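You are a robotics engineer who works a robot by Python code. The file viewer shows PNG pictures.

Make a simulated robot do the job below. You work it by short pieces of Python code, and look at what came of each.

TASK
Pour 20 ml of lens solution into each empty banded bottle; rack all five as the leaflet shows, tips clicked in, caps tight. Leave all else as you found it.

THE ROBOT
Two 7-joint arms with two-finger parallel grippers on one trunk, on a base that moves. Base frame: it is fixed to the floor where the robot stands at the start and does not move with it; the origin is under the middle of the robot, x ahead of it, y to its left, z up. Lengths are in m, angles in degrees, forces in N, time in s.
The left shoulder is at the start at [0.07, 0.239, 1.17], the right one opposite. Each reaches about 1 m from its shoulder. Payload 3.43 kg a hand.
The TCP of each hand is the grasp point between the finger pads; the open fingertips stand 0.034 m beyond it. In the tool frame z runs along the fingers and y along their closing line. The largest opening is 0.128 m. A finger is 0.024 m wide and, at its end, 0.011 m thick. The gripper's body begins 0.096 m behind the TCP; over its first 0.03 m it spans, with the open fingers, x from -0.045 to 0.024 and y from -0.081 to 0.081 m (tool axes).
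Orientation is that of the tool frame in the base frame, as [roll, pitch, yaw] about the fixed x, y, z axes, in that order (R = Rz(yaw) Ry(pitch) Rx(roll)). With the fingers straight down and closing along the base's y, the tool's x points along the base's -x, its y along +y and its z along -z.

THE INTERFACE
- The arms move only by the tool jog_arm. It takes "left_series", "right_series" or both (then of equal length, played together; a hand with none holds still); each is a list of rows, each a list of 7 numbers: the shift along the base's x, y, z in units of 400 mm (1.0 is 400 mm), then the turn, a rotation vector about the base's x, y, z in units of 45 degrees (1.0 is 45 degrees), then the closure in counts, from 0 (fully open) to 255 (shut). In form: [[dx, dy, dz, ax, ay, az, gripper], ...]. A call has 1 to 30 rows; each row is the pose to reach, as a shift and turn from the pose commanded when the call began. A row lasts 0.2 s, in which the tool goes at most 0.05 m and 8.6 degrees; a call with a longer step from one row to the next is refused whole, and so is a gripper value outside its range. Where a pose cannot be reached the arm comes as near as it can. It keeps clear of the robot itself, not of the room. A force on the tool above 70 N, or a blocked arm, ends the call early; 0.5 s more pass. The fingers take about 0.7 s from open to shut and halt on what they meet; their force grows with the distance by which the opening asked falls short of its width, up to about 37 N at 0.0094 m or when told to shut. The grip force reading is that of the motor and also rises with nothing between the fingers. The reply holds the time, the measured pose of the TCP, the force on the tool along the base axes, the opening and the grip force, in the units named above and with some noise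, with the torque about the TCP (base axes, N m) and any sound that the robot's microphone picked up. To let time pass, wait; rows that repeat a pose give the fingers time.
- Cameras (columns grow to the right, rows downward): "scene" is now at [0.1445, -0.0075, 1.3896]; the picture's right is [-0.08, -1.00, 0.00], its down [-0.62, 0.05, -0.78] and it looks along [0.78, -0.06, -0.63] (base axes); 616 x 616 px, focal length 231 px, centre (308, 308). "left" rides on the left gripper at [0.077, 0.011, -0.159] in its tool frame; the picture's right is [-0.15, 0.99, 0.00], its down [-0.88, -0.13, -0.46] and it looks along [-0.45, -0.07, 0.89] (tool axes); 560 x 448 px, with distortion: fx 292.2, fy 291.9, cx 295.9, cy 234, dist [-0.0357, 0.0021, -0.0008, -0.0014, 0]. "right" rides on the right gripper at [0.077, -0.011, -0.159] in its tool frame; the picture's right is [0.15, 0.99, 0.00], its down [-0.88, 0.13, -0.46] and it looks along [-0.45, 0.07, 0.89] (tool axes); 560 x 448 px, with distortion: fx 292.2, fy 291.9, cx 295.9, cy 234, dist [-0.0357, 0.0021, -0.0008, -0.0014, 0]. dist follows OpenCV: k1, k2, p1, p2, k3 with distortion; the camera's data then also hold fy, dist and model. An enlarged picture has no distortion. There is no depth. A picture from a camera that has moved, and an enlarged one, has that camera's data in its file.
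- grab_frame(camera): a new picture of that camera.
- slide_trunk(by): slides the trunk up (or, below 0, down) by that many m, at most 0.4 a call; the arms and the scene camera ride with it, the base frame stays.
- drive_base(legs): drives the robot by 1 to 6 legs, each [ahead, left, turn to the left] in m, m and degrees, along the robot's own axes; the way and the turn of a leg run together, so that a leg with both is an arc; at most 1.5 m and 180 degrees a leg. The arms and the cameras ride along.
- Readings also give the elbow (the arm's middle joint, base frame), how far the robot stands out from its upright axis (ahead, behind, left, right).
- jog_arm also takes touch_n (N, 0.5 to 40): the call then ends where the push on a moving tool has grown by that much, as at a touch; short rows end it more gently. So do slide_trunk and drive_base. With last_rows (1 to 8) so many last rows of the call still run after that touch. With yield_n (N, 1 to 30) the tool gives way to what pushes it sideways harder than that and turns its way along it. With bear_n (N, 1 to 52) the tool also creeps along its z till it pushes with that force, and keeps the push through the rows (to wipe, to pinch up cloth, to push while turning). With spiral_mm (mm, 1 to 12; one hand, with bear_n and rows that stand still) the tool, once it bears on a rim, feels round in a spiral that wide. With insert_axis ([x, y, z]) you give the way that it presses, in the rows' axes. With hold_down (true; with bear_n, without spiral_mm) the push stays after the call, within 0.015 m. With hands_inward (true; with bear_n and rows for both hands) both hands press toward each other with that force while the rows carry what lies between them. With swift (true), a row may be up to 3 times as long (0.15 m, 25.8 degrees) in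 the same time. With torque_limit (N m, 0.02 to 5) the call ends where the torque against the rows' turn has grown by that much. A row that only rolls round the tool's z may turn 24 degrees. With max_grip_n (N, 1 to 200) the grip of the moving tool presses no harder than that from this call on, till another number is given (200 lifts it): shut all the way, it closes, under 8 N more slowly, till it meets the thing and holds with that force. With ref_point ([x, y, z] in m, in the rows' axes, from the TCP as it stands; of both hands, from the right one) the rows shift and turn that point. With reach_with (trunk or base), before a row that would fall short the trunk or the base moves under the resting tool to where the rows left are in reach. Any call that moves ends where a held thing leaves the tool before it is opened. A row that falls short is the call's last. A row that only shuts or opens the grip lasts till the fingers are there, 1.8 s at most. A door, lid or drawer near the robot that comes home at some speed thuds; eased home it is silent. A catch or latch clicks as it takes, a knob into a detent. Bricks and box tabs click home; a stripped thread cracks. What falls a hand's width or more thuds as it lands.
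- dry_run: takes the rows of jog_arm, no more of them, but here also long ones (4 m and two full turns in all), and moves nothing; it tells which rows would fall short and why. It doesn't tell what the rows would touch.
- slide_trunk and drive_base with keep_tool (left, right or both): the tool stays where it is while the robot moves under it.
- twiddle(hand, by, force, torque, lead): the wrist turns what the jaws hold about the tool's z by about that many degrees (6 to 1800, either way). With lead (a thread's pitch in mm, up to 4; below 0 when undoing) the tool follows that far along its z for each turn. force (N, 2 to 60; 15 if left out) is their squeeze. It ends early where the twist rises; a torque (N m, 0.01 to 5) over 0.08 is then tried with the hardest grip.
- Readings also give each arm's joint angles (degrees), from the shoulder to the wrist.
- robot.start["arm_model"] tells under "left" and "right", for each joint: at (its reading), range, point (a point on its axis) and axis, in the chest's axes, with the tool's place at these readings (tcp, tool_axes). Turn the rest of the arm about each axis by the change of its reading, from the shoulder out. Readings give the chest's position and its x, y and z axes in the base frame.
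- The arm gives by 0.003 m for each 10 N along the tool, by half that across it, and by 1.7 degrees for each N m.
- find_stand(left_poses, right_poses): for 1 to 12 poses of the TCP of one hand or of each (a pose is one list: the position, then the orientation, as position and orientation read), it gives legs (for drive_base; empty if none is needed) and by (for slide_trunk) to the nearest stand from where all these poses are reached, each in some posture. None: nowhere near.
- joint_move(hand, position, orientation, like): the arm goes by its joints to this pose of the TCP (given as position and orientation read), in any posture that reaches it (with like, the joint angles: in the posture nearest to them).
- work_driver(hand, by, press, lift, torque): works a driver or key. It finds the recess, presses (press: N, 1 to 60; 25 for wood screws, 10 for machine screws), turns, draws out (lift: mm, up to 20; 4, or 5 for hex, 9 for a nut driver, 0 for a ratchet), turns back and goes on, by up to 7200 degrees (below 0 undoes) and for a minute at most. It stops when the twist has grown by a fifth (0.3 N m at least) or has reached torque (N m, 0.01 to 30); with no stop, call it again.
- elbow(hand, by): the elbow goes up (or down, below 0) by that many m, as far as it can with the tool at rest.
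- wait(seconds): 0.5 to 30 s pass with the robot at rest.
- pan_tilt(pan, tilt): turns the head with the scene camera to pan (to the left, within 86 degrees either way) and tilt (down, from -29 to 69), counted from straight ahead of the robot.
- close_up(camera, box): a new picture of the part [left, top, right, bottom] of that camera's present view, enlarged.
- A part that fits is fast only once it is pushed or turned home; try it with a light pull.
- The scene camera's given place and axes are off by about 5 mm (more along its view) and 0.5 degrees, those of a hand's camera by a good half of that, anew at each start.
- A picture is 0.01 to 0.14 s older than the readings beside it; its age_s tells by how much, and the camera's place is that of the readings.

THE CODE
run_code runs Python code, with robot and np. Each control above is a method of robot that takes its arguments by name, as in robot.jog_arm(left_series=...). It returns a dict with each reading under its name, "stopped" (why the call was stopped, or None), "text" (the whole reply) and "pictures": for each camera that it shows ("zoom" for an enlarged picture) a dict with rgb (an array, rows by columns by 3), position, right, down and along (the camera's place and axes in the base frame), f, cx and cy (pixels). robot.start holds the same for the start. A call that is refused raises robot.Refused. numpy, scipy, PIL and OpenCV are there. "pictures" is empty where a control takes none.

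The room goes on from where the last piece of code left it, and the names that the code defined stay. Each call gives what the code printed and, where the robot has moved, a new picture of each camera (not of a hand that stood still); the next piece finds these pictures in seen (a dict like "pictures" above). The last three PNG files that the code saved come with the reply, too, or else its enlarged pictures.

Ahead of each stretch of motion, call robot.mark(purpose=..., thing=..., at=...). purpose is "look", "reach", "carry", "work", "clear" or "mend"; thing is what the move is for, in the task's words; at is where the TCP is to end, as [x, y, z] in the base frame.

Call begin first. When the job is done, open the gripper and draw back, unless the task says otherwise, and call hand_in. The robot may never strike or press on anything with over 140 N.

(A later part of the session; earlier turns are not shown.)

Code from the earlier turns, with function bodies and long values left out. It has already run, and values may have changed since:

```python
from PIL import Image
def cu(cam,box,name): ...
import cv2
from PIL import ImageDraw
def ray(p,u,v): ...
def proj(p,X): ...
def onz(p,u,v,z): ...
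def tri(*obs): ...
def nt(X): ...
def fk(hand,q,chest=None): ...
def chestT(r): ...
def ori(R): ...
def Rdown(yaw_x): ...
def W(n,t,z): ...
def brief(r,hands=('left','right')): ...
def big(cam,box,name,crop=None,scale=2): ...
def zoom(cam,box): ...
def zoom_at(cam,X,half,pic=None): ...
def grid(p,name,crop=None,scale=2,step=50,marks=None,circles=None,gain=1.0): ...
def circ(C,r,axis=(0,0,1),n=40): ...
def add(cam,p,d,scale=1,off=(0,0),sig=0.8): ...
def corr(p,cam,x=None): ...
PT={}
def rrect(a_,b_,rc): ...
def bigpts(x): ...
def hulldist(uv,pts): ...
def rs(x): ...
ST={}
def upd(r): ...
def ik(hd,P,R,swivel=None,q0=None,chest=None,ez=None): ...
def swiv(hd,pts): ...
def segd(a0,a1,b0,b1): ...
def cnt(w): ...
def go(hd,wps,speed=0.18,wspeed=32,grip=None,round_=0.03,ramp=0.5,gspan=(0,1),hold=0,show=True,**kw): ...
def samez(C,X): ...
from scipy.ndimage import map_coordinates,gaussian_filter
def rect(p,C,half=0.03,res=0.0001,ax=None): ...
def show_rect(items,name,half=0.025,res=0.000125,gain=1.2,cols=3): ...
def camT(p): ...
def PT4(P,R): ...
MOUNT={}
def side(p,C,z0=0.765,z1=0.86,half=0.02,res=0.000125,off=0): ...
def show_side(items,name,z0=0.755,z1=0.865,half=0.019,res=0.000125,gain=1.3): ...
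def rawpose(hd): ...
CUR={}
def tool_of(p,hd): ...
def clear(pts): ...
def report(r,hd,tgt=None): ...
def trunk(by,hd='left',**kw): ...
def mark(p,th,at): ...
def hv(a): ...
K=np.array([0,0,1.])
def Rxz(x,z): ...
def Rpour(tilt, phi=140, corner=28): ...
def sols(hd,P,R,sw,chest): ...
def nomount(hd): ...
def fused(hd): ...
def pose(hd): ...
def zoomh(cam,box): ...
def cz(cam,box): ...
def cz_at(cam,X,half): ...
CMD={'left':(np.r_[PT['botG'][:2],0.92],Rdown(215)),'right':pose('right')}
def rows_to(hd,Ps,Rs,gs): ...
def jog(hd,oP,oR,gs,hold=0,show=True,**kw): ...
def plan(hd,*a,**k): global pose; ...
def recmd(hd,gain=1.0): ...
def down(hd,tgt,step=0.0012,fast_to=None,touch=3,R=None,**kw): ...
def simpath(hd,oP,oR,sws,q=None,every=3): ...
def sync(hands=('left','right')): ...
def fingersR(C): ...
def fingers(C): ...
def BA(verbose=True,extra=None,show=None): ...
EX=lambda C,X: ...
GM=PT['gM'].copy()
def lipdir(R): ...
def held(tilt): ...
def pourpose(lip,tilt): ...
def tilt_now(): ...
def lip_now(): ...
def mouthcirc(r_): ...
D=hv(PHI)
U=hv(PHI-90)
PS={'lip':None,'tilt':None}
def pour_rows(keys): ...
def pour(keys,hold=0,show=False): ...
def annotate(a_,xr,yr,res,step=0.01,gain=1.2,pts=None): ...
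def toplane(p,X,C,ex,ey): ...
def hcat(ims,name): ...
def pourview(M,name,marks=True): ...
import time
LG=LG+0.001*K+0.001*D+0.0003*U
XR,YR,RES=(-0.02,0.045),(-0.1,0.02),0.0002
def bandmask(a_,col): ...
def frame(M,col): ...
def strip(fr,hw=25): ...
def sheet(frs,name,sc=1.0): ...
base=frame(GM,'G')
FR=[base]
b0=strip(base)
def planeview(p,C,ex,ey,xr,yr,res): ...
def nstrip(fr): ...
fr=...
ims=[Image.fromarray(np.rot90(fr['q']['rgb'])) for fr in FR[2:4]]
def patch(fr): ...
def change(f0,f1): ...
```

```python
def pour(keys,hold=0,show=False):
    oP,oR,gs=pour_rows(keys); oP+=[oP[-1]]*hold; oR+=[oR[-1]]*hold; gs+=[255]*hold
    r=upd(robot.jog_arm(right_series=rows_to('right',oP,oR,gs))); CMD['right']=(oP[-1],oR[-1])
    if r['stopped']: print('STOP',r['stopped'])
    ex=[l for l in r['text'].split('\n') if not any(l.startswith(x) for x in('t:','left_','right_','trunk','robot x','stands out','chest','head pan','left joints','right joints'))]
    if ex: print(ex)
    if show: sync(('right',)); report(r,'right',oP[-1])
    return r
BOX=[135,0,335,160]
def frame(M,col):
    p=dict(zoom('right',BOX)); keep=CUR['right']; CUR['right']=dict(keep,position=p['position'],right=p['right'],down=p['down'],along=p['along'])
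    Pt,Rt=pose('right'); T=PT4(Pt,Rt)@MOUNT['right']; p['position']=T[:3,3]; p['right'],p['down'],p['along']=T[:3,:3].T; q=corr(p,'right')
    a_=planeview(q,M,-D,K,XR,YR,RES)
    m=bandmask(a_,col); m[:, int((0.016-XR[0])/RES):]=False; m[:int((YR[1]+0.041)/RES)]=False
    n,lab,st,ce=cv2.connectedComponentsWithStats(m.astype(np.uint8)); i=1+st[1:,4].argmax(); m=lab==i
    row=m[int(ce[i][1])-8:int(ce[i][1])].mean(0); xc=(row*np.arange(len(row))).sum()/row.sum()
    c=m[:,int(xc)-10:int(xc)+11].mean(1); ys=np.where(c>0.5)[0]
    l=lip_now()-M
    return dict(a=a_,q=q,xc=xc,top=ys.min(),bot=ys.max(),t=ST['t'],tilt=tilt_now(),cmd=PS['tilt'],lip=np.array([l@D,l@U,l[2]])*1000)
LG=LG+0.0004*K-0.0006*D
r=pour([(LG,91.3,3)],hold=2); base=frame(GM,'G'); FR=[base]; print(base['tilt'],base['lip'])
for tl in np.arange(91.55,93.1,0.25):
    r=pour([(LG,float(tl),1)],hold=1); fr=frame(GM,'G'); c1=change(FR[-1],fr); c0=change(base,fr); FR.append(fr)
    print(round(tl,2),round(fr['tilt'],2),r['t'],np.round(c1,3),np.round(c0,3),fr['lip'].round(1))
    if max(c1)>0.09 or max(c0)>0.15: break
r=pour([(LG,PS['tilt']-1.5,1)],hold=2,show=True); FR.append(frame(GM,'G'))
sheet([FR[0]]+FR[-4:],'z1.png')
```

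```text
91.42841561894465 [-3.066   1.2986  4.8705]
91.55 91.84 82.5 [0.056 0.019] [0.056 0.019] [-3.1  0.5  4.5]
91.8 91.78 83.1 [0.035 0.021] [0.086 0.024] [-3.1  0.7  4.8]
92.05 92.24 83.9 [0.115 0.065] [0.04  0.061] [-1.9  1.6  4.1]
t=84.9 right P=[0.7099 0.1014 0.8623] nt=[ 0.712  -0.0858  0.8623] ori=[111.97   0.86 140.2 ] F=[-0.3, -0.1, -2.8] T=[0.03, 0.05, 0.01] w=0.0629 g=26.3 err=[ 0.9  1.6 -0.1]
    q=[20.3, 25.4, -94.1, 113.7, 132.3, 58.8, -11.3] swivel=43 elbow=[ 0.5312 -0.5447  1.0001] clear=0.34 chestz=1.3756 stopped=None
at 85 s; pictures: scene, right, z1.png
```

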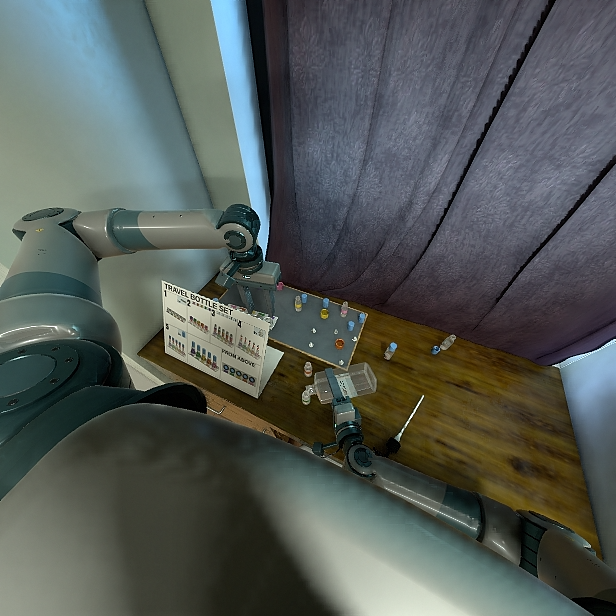

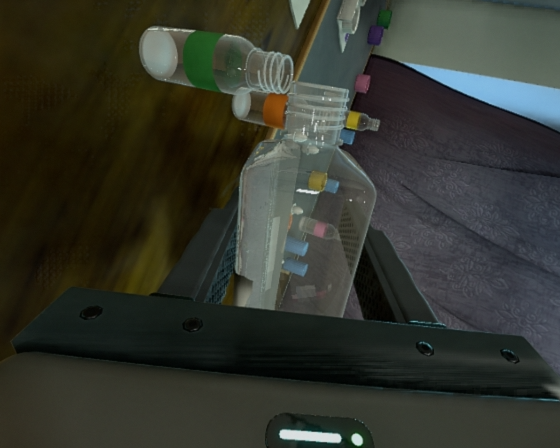

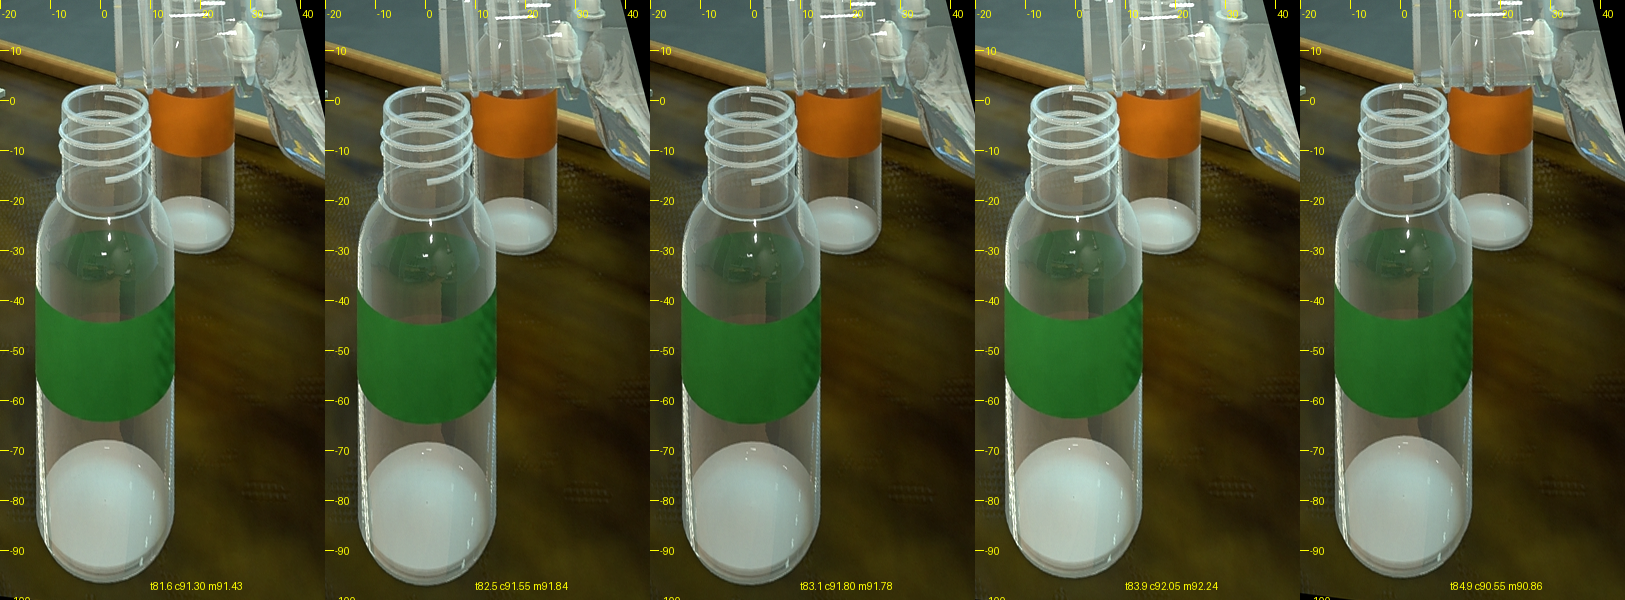

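```python
def change(f0,f1):
    A,B=patch(f0),patch(f1); Wm=np.eye(2,3,dtype=np.float32)
    try: _,Wm=cv2.findTransformECC(A,B,Wm,cv2.MOTION_AFFINE,(3,25,1e-4),None,3)
    except cv2.error: pass
    B=cv2.warpAffine(B,Wm,A.shape[::-1],flags=cv2.INTER_LINEAR|cv2.WARP_INVERSE_MAP,borderMode=cv2.BORDER_REPLICATE)
    out=[]
    for sl in((slice(205,355),slice(35,115)),(slice(5,95),slice(35,115))):
        a_,b_=A[sl],B[sl]; k=np.polyfit(b_.ravel(),a_.ravel(),1); out.append(float(np.percentile(np.abs(gaussian_filter(a_-np.polyval(k,b_),1.5)),95)))
    return out
for i in range(1,len(FR)): print(np.round(change(FR[i-1],FR[i]),2),np.round(change(FR[0],FR[i]),2))
ql=cz_at('left',GM+0.005*K-0.025*D,42); qs=cz_at('scene',GM-0.07*D,42)
hcat([grid(ql,None,scale=1.6,gain=1.3),grid(qs,None,scale=1.15,gain=1.2)],'z1.png')
hcat([Image.fromarray(np.rot90(fr['q']['rgb'])).crop((180,0,445,250)).resize((795,750),Image.LANCZOS) for fr in FR[-2:]],'z2.png')
```

```text
[0.58 1.26] [0.58 1.26]
[0.66 1.2 ] [0.64 1.43]
[2.24 1.81] [1.94 2.03]
[2.14 2.28] [0.55 0.96]
at 86 s; pictures: z1.png, z2.png
```

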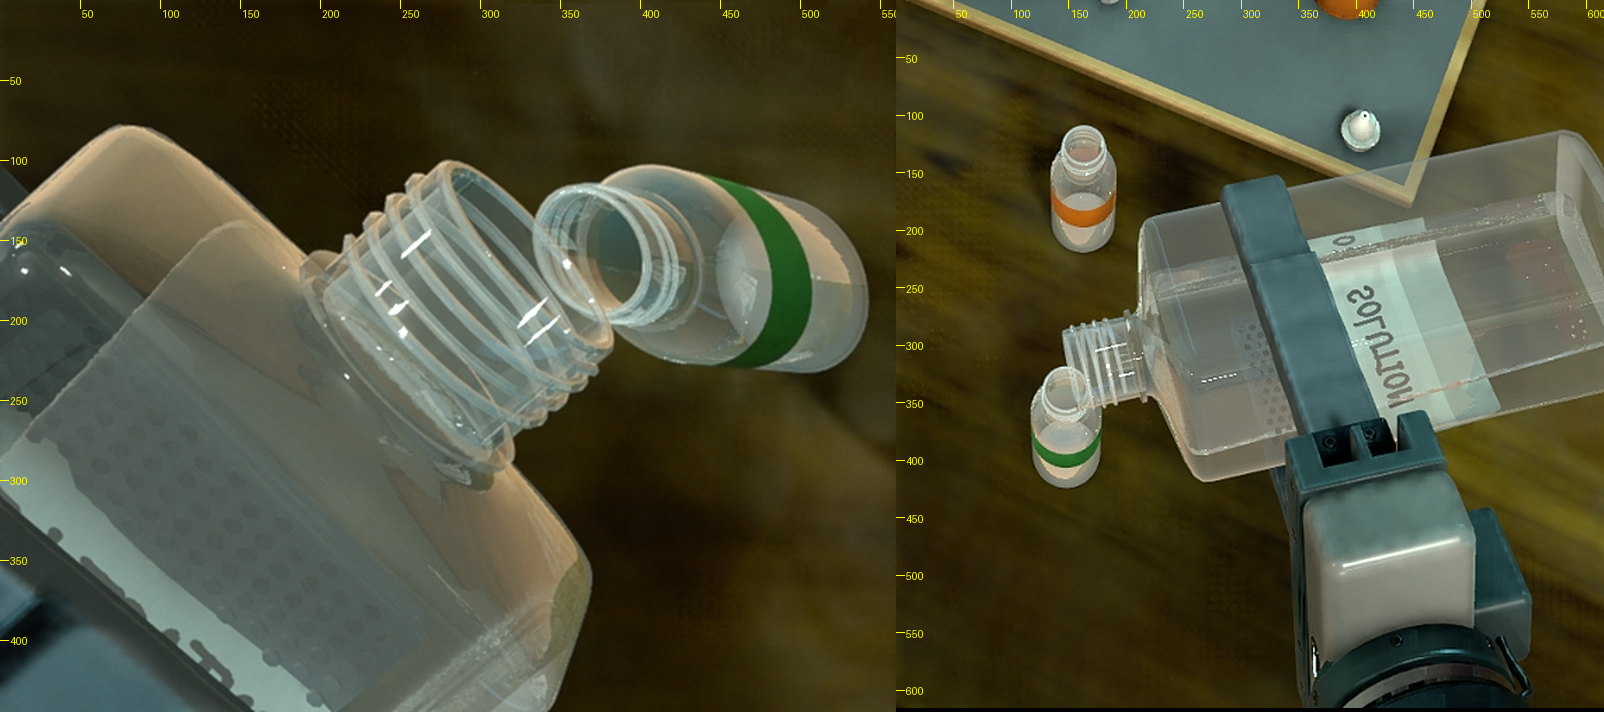

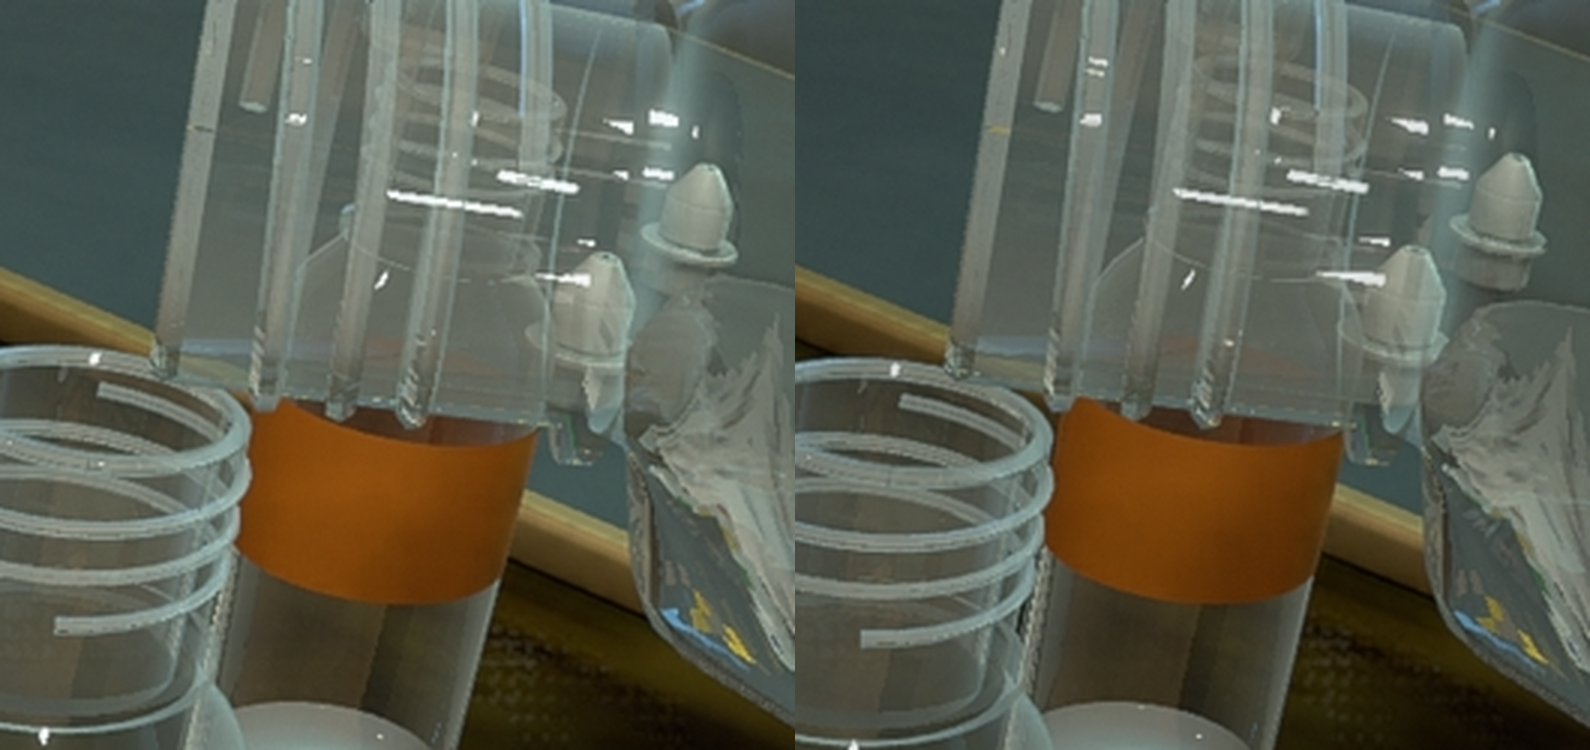

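```python
LG=LG-0.0009*U
r=pour([(LG,92.1,3)],hold=2); fr=frame(GM,'G'); print(fr['tilt'],fr['lip'],change(base,fr)); FR=[fr]
for tl in np.arange(92.35,95.5,0.25):
    r=pour([(LG,float(tl),1)],hold=1); fr=frame(GM,'G'); c1=change(FR[-1],fr); c0=change(base,fr); FR.append(fr)
    print(round(tl,2),round(fr['tilt'],2),r['t'],np.round(c1,2),np.round(c0,2),fr['lip'].round(1))
    if max(c1)>4.2 or max(c0)>5: break
r=pour([(LG,PS['tilt']-1.5,1)],hold=2,show=True); FR.append(frame(GM,'G'))
sheet(FR[-5:],'z1.png')
```

```text
92.42978464029328 [-2.9724  0.7089  5.4738] [0.6399996930383332, 1.6726064754845542]
92.35 92.37 87.2 [0.53 0.65] [0.8  1.53] [-3.   0.8  5.6]
92.6 92.83 88.0 [2.41 1.61] [2.47 1.87] [-3.5  0.3  4.7]
92.85 92.82 88.6 [0.67 0.99] [2.28 2.18] [-3.4  0.2  4.8]
93.1 93.1 89.3 [0.74 1.04] [2.01 2.49] [-3.1 -0.9  5.2]
93.35 93.59 90.0 [2.41 1.95] [4.05 3.47] [-0.9 -0.7  4.2]
93.6 93.57 90.9 [2.28 2.09] [1.89 2.5 ] [-2.2  0.7  5.2]
93.85 94.03 91.5 [0.9  1.49] [2.62 3.49] [-2.1 -0.   4. ]
94.1 94.04 92.2 [1.26 1.71] [1.43 2.6 ] [-2.3 -0.9  5.4]
94.35 94.6 92.9 [2.56 2.06] [4.05 3.68] [-1.9 -0.9  4.1]
94.6 94.81 93.7 [8.93 1.35] [9.99 4.  ] [-1.8 -1.5  4.2]
t=94.5 right P=[0.7063 0.0998 0.8652] nt=[ 0.7081 -0.0864  0.8652] ori=[111.81   3.42 140.22] F=[0.5, -0.1, -2.7] T=[0.04, 0.05, 0.02] w=0.0629 g=26.2 err=[-1.5  0.3 -0.7]
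    q=[20.0, 25.2, -94.4, 114.1, 131.6, 60.3, -13.7] swivel=42 elbow=[ 0.5292 -0.5432  0.9988] clear=0.34 chestz=1.3756 stopped=None
at 95 s; pictures: scene, z1.png
```

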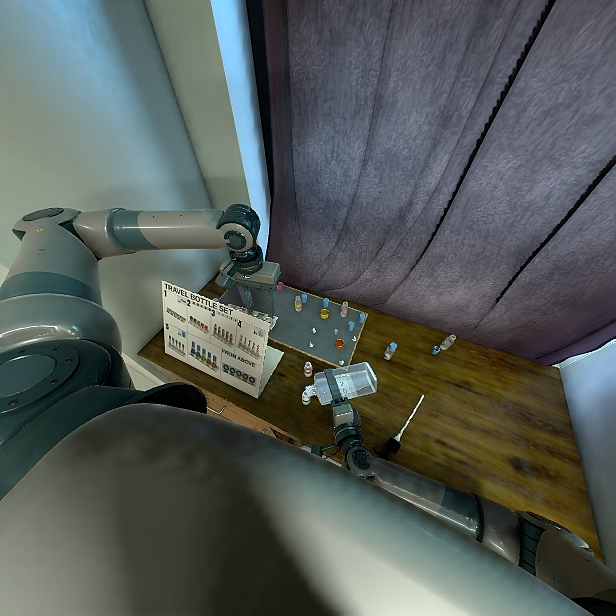

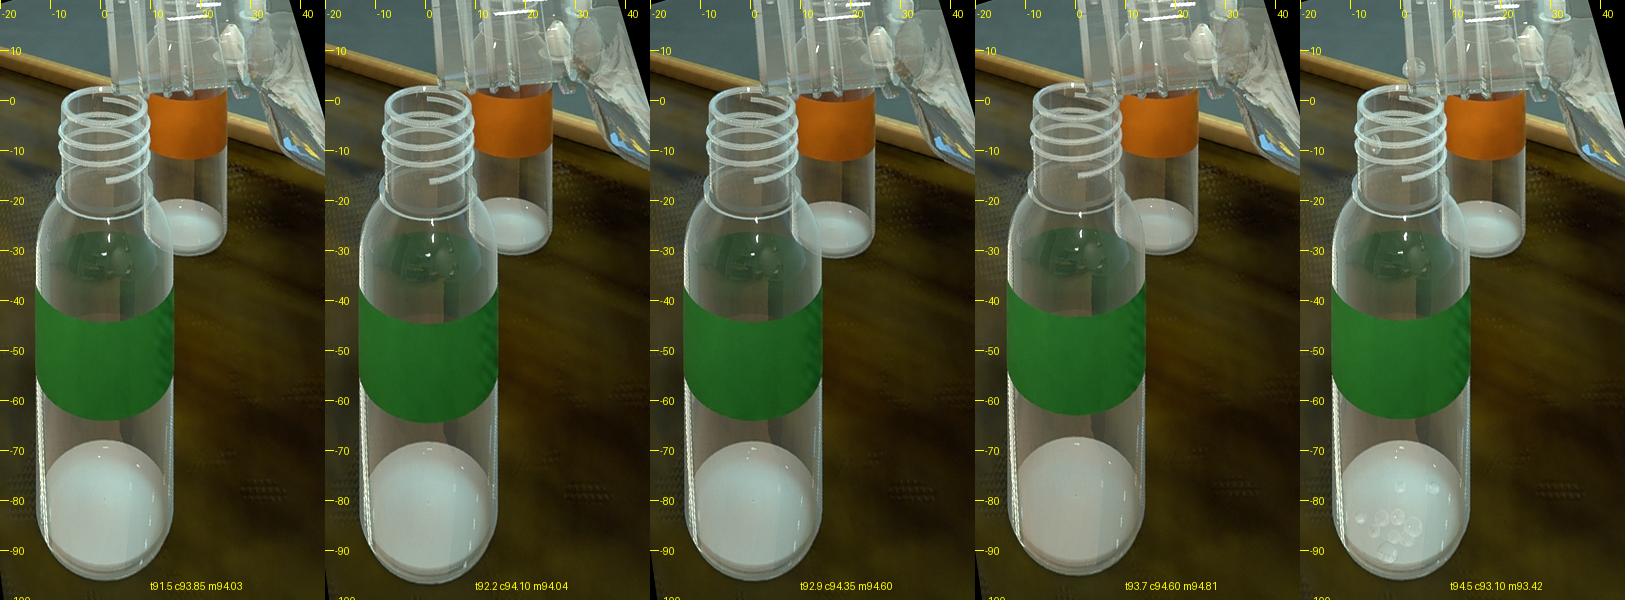

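```python
f1=frame(GM,'G'); ql=cz_at('left',GM-0.02*K,37)
hcat([Image.fromarray(np.rot90(FR[-1]['q']['rgb'])).resize((667,840),Image.LANCZOS),Image.fromarray(np.rot90(f1['q']['rgb'])).resize((667,840),Image.LANCZOS)],'z1.png'); grid(ql,'z2.png',scale=2,gain=1.3)
```

```text
at 95 s; pictures: z1.png, z2.png
```

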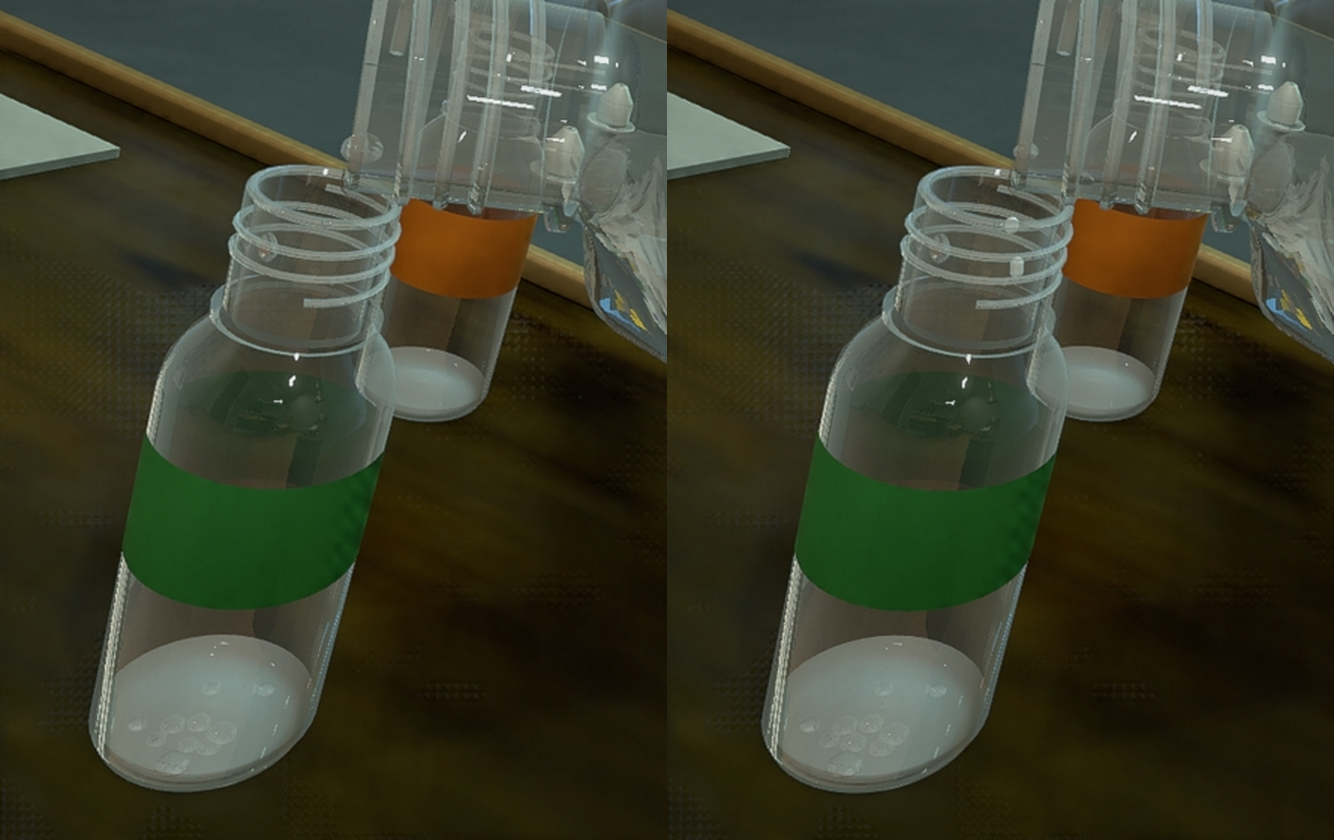

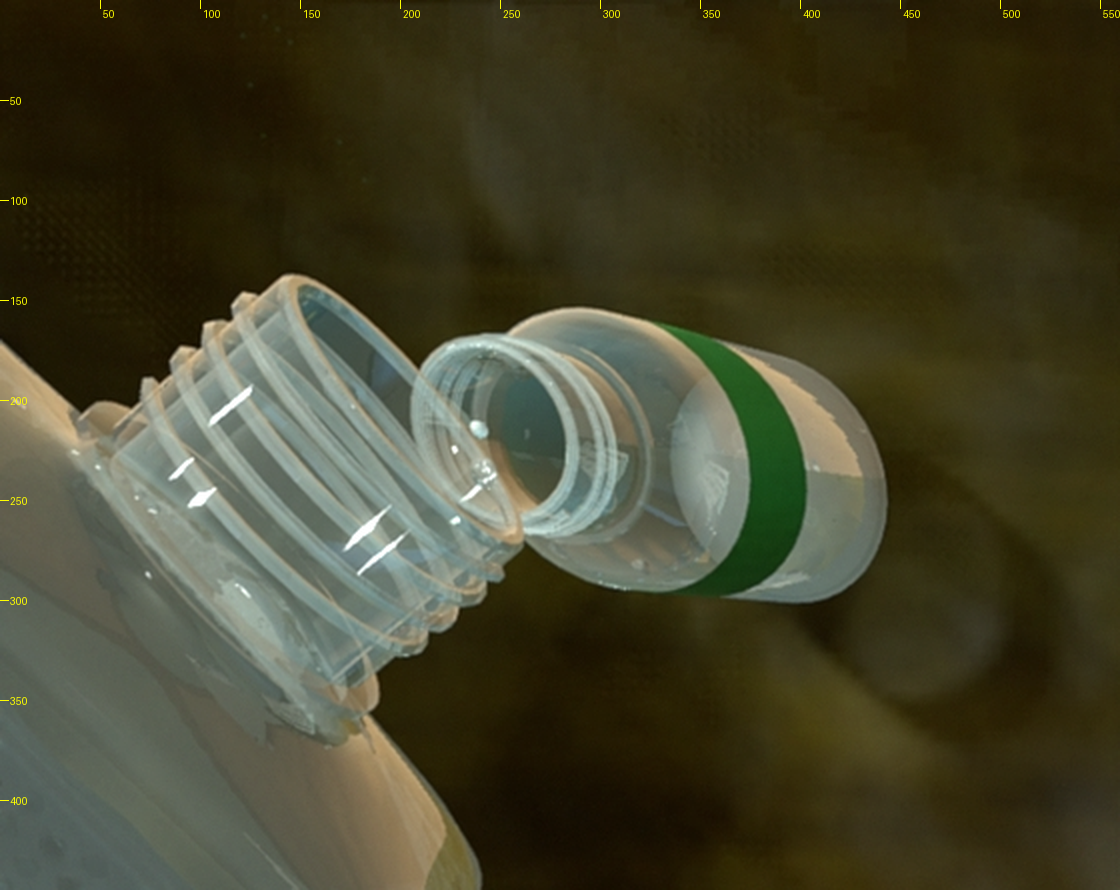

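```python
LG=LG-0.0008*D+0.0005*U
r=pour([(LG,94.6,2)],hold=1); FR=[frame(GM,'G')]
for i in range(3):
    r=upd(robot.wait(seconds=0.5)); fr=frame(GM,'G'); FR.append(fr); print(r['t'],fr['tilt'],fr['lip'],np.round(change(FR[0],fr),1))
r=pour([(LG,PS['tilt']-1.5,1)],hold=2); FR.append(frame(GM,'G'))
sheet(FR[-5:],'z1.png')
```

```text
96.8 94.75989953581097 [-2.1213  0.9526  4.4662] [10.   1.3]
97.5 94.76062535504138 [-2.1896  1.0205  4.5514] [5.3 6.7]
98.1 94.76264933001039 [-2.2081  0.9958  4.4448] [5.2 6.7]
at 99 s; pictures: scene, z1.png
```

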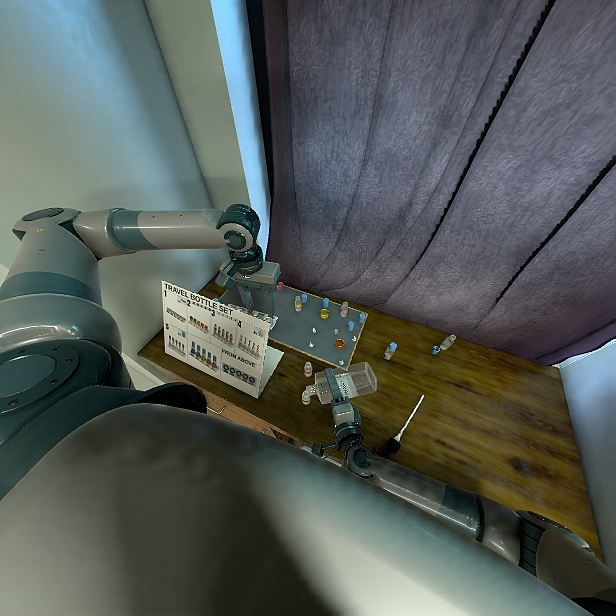

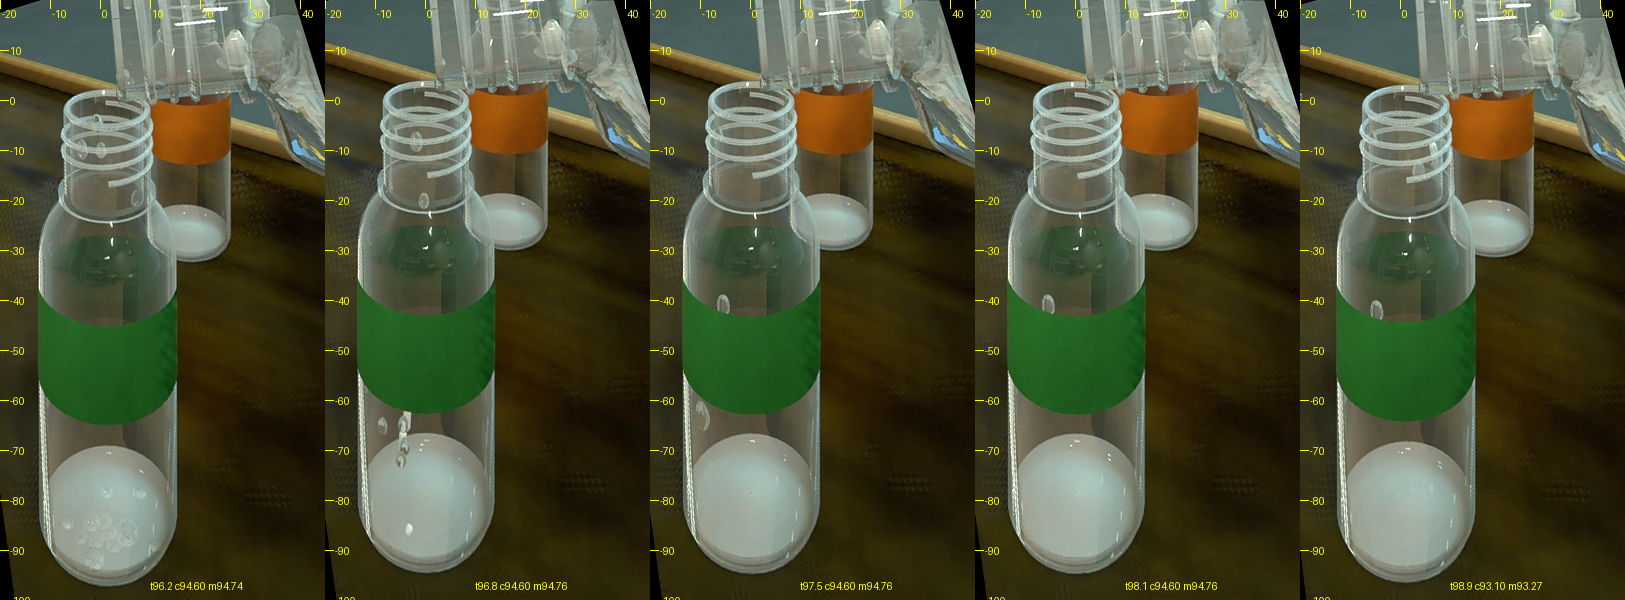

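```python
r=pour([(LG,94.85,3)],hold=1); FR=[frame(GM,'G')]
r=pour([(LG,95.1,2)],hold=1); FR.append(frame(GM,'G'))
for i in range(3):
    r=upd(robot.wait(seconds=0.7)); fr=frame(GM,'G'); FR.append(fr); print(r['t'],fr['tilt'],fr['lip'],np.round(change(FR[0],fr),1))
sheet(FR[-5:],'z1.png')
```

```text
104.2 95.19056685537092 [-1.8995 -0.1405  4.2239] [ 3.9 13.1]
105.1 95.193147698954 [-2.0047 -0.1505  4.147 ] [25.7  6.9]
105.9 95.19355516689475 [-2.0068 -0.1495  4.1472] [17.5 12.3]
at 106 s; pictures: scene, z1.png
```

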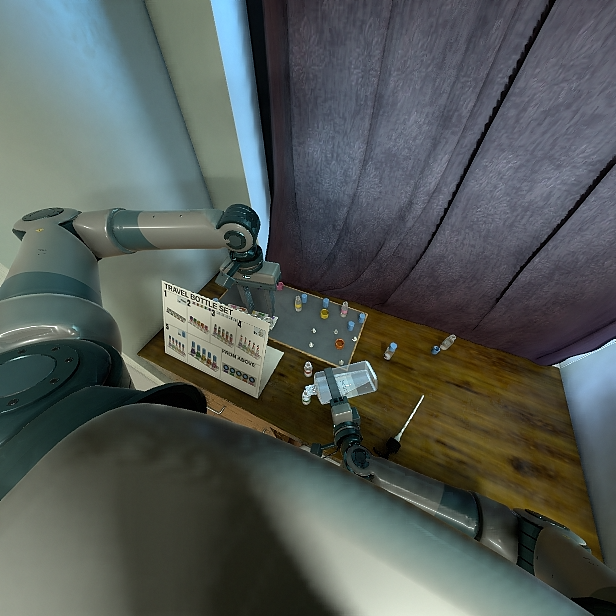

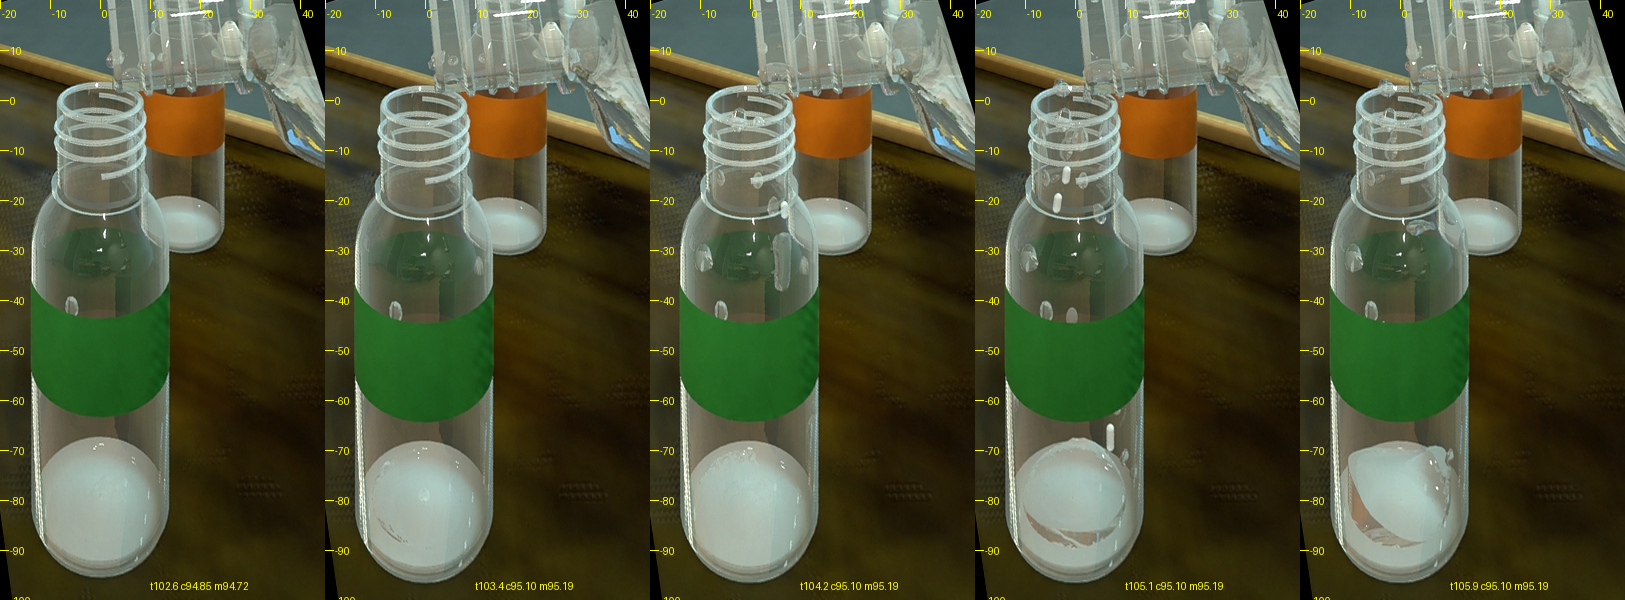

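```python
qr,ql=pourview(GM,'z1.png',marks=False)
q2=cz_at('left',GM-0.04*K,45); grid(q2,'z2.png',scale=2,gain=1.5)
```

```text
at 110 s; pictures: z1.png, z2.png
```

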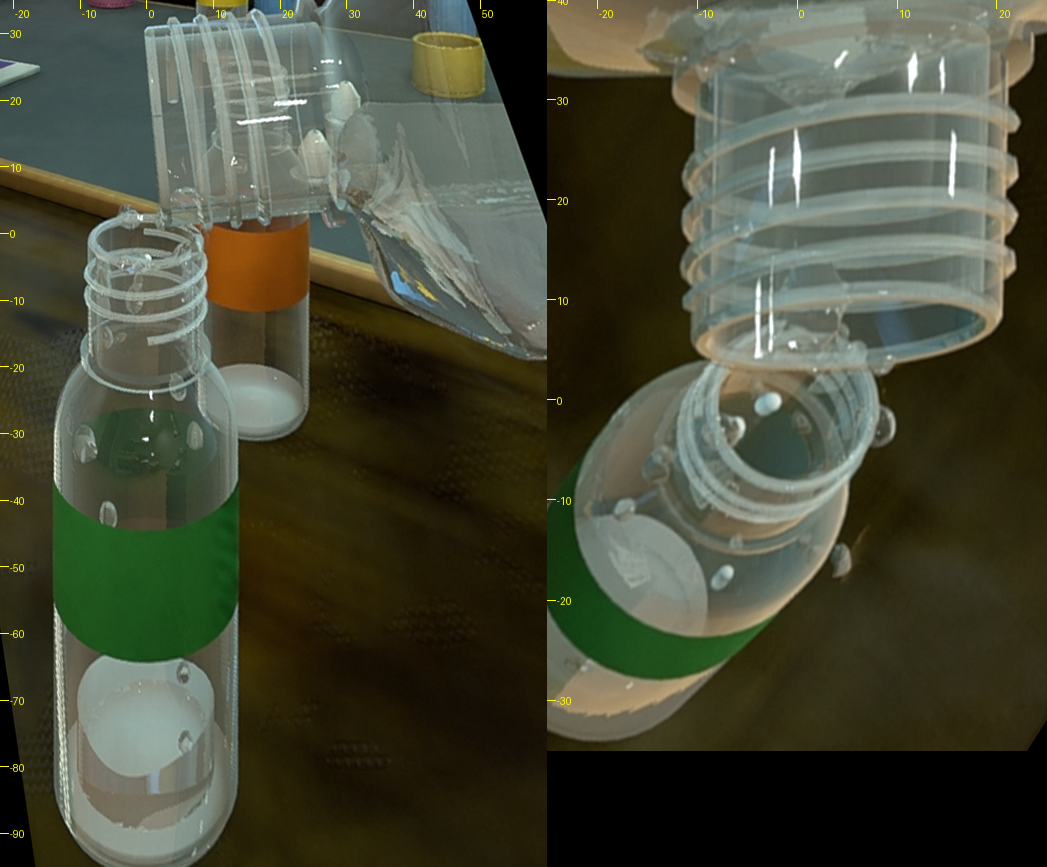

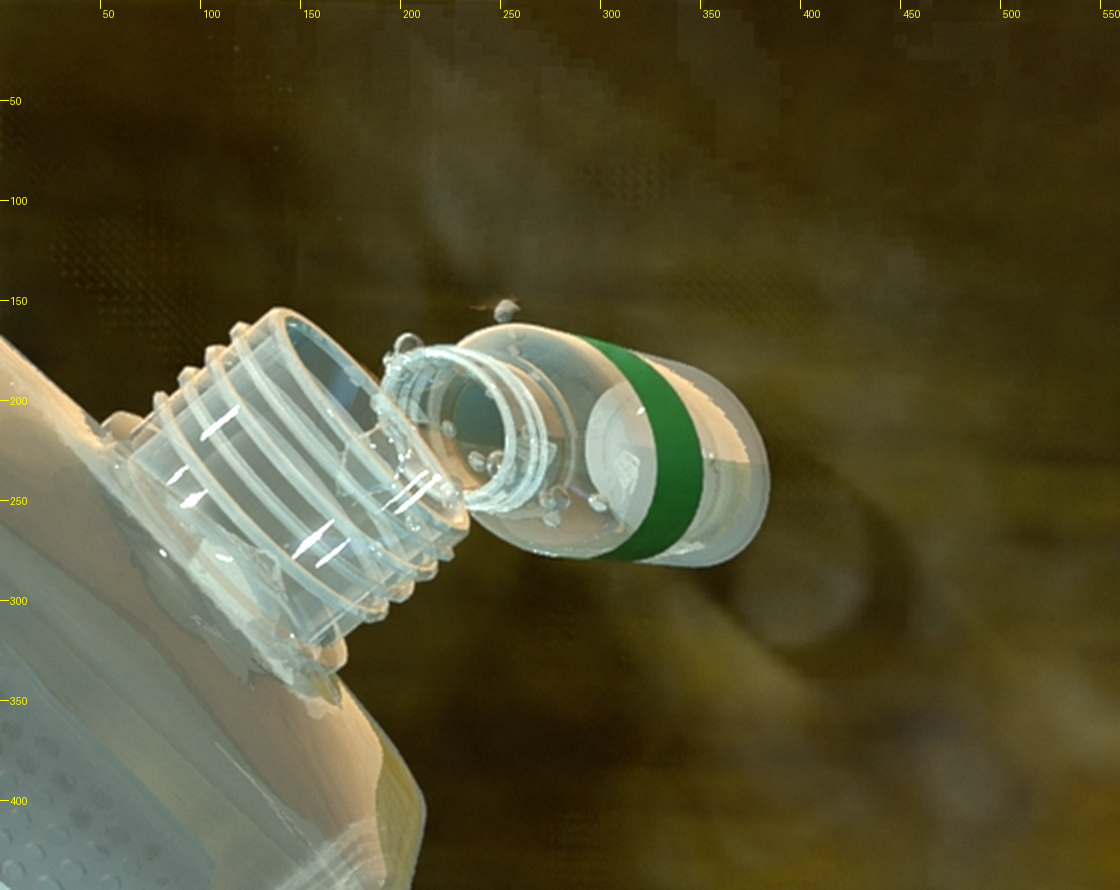

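```python
print('left cam rel',(ql['position']-GM)@np.stack([-U,-D,K],1),'right cam rel',(qr['position']-GM)@np.stack([-D,U,K],1))
LG=LG+0.0004*U-0.0003*K
r=pour([(LG,95.3,2)],hold=1); FR=[frame(GM,'G')]
for i in range(4):
    r=upd(robot.wait(seconds=0.9)); fr=frame(GM,'G'); FR.append(fr); print(r['t'],fr['tilt'],fr['lip'],fr['top'],fr['bot'])
sheet(FR[-5:],'z1.png')
```

```text
left cam rel [-0.1186 -0.1339  0.4037] right cam rel [-0.0011 -0.1513  0.0653]
113.9 95.19392513584886 [-2.0025 -0.1507  4.2201] 323 420
114.9 95.19392513584886 [-1.9473 -0.197   4.1481] 324 421
116.0 95.19454603053386 [-1.9515 -0.1955  4.1479] 324 421
117.0 95.19454603053386 [-2.0067 -0.1492  4.2199] 323 420
at 117 s; pictures: scene, z1.png
```

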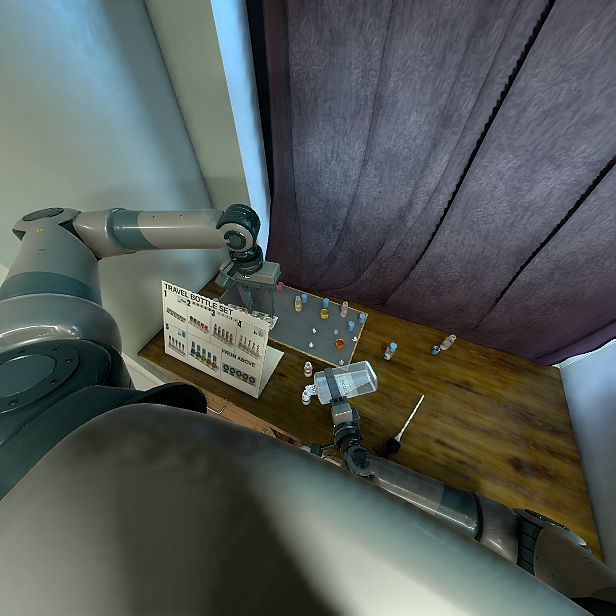

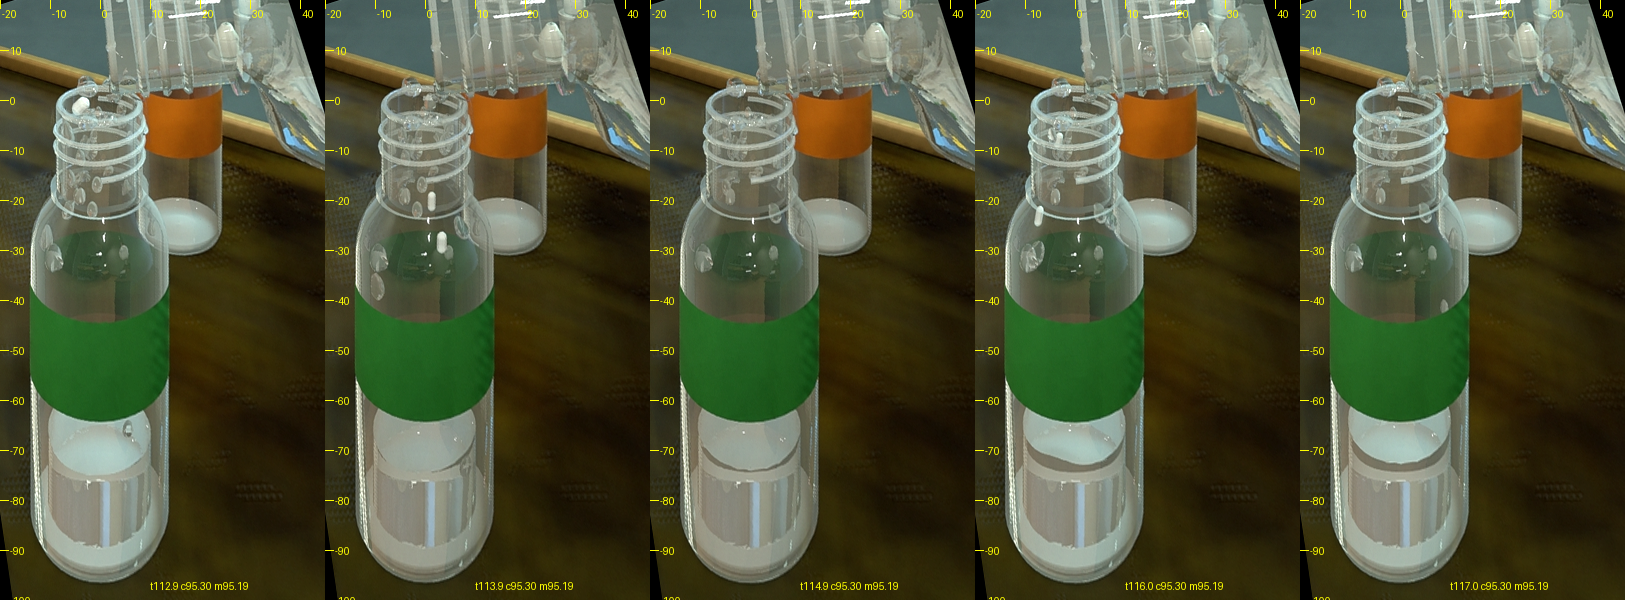

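```python
r=pour([(LG,95.62,2)],hold=1); FR=[frame(GM,'G')]
for i in range(3):
    r=upd(robot.wait(seconds=1.0)); fr=frame(GM,'G'); FR.append(fr); print(r['t'],fr['tilt'],fr['lip'],fr['top'],fr['bot'])
r=pour([(LG,93.2,4)],hold=2); FR.append(frame(GM,'G'))
sheet(FR[-5:],'z1.png')
```

```text
119.2 95.78573148816497 [-2.9346 -0.2775  4.0728] 324 421
120.3 95.78770639151519 [-2.937  -0.2776  4.0708] 324 421
121.4 95.78974166799875 [-2.9847 -0.334   4.0393] 324 421
at 123 s; pictures: scene, z1.png
```

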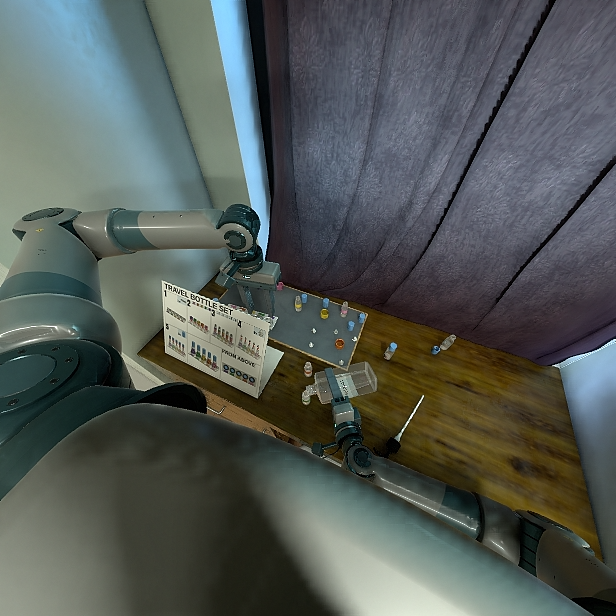

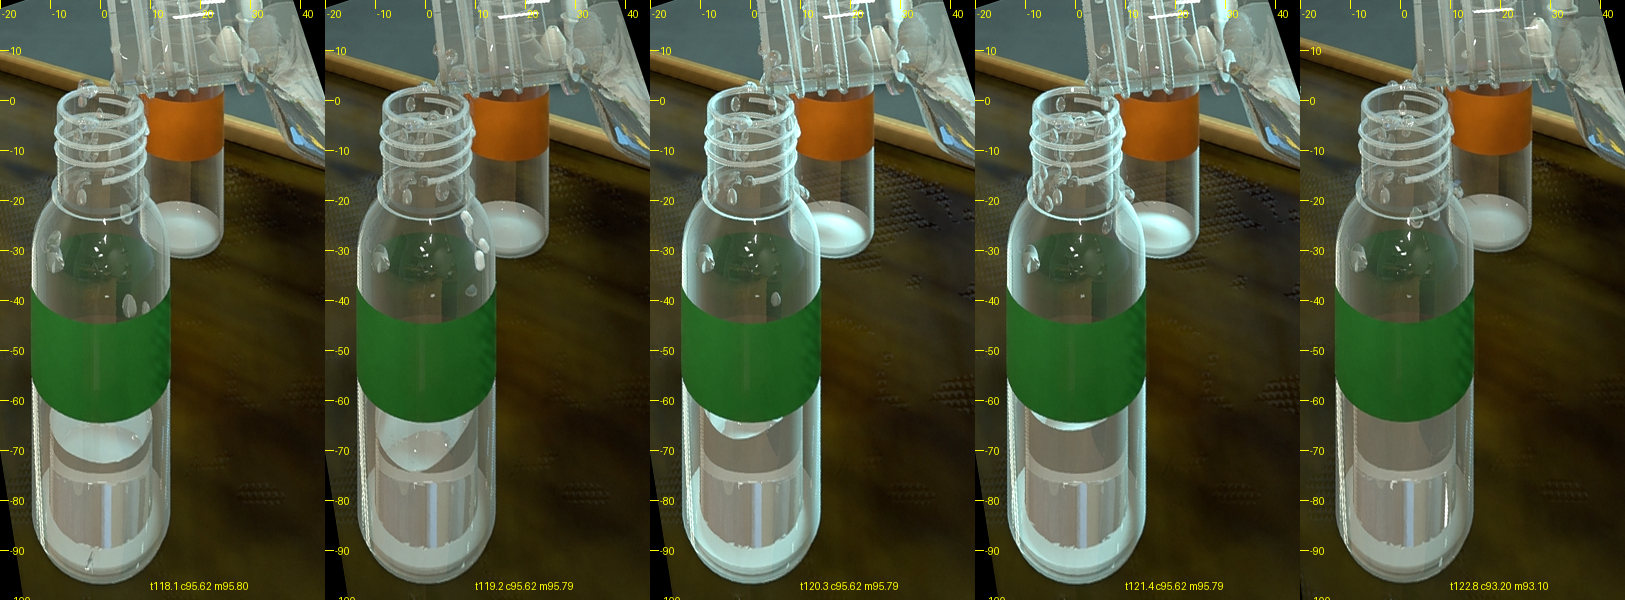

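```python
fr=frame(GM,'G'); ql=cz_at('left',GM-0.035*K,37); qs=cz_at('scene',GM-0.035*K,40)
qy=cz_at('right',PT['botY']-0.04*K,37); qk=cz_at('scene',PT['botK']-0.04*K,40)
def sideim(p,C,z0=-0.1,z1=0.015,half=0.019,res=0.000125,gain=1.4,rings=()):
    dv=np.array(C)-p['position'];dv[2]=0;dv/=np.linalg.norm(dv);ex=np.array([dv[1],-dv[0],0])
    pts=np.concatenate([toplane(p,circ(C+z*K,r_,n=32),C,ex,K) for z,r_ in rings]) if rings else None
    return annotate(planeview(p,C,ex,K,(-half,half),(z0,z1),res),(-half,half),(z0,z1),res,gain=gain,pts=pts)
hcat([sideim(fr['q'],GM),sideim(qy,PT['botY']),sideim(qk,PT['botK'])],'z1.png')
hcat([grid(ql,None,crop=(200,100,480,345),scale=3,gain=1.5),grid(qs,None,crop=(220,200,400,420),scale=3.3,gain=1.3)],'z2.png')
```

```text
at 123 s; pictures: z1.png, z2.png
```

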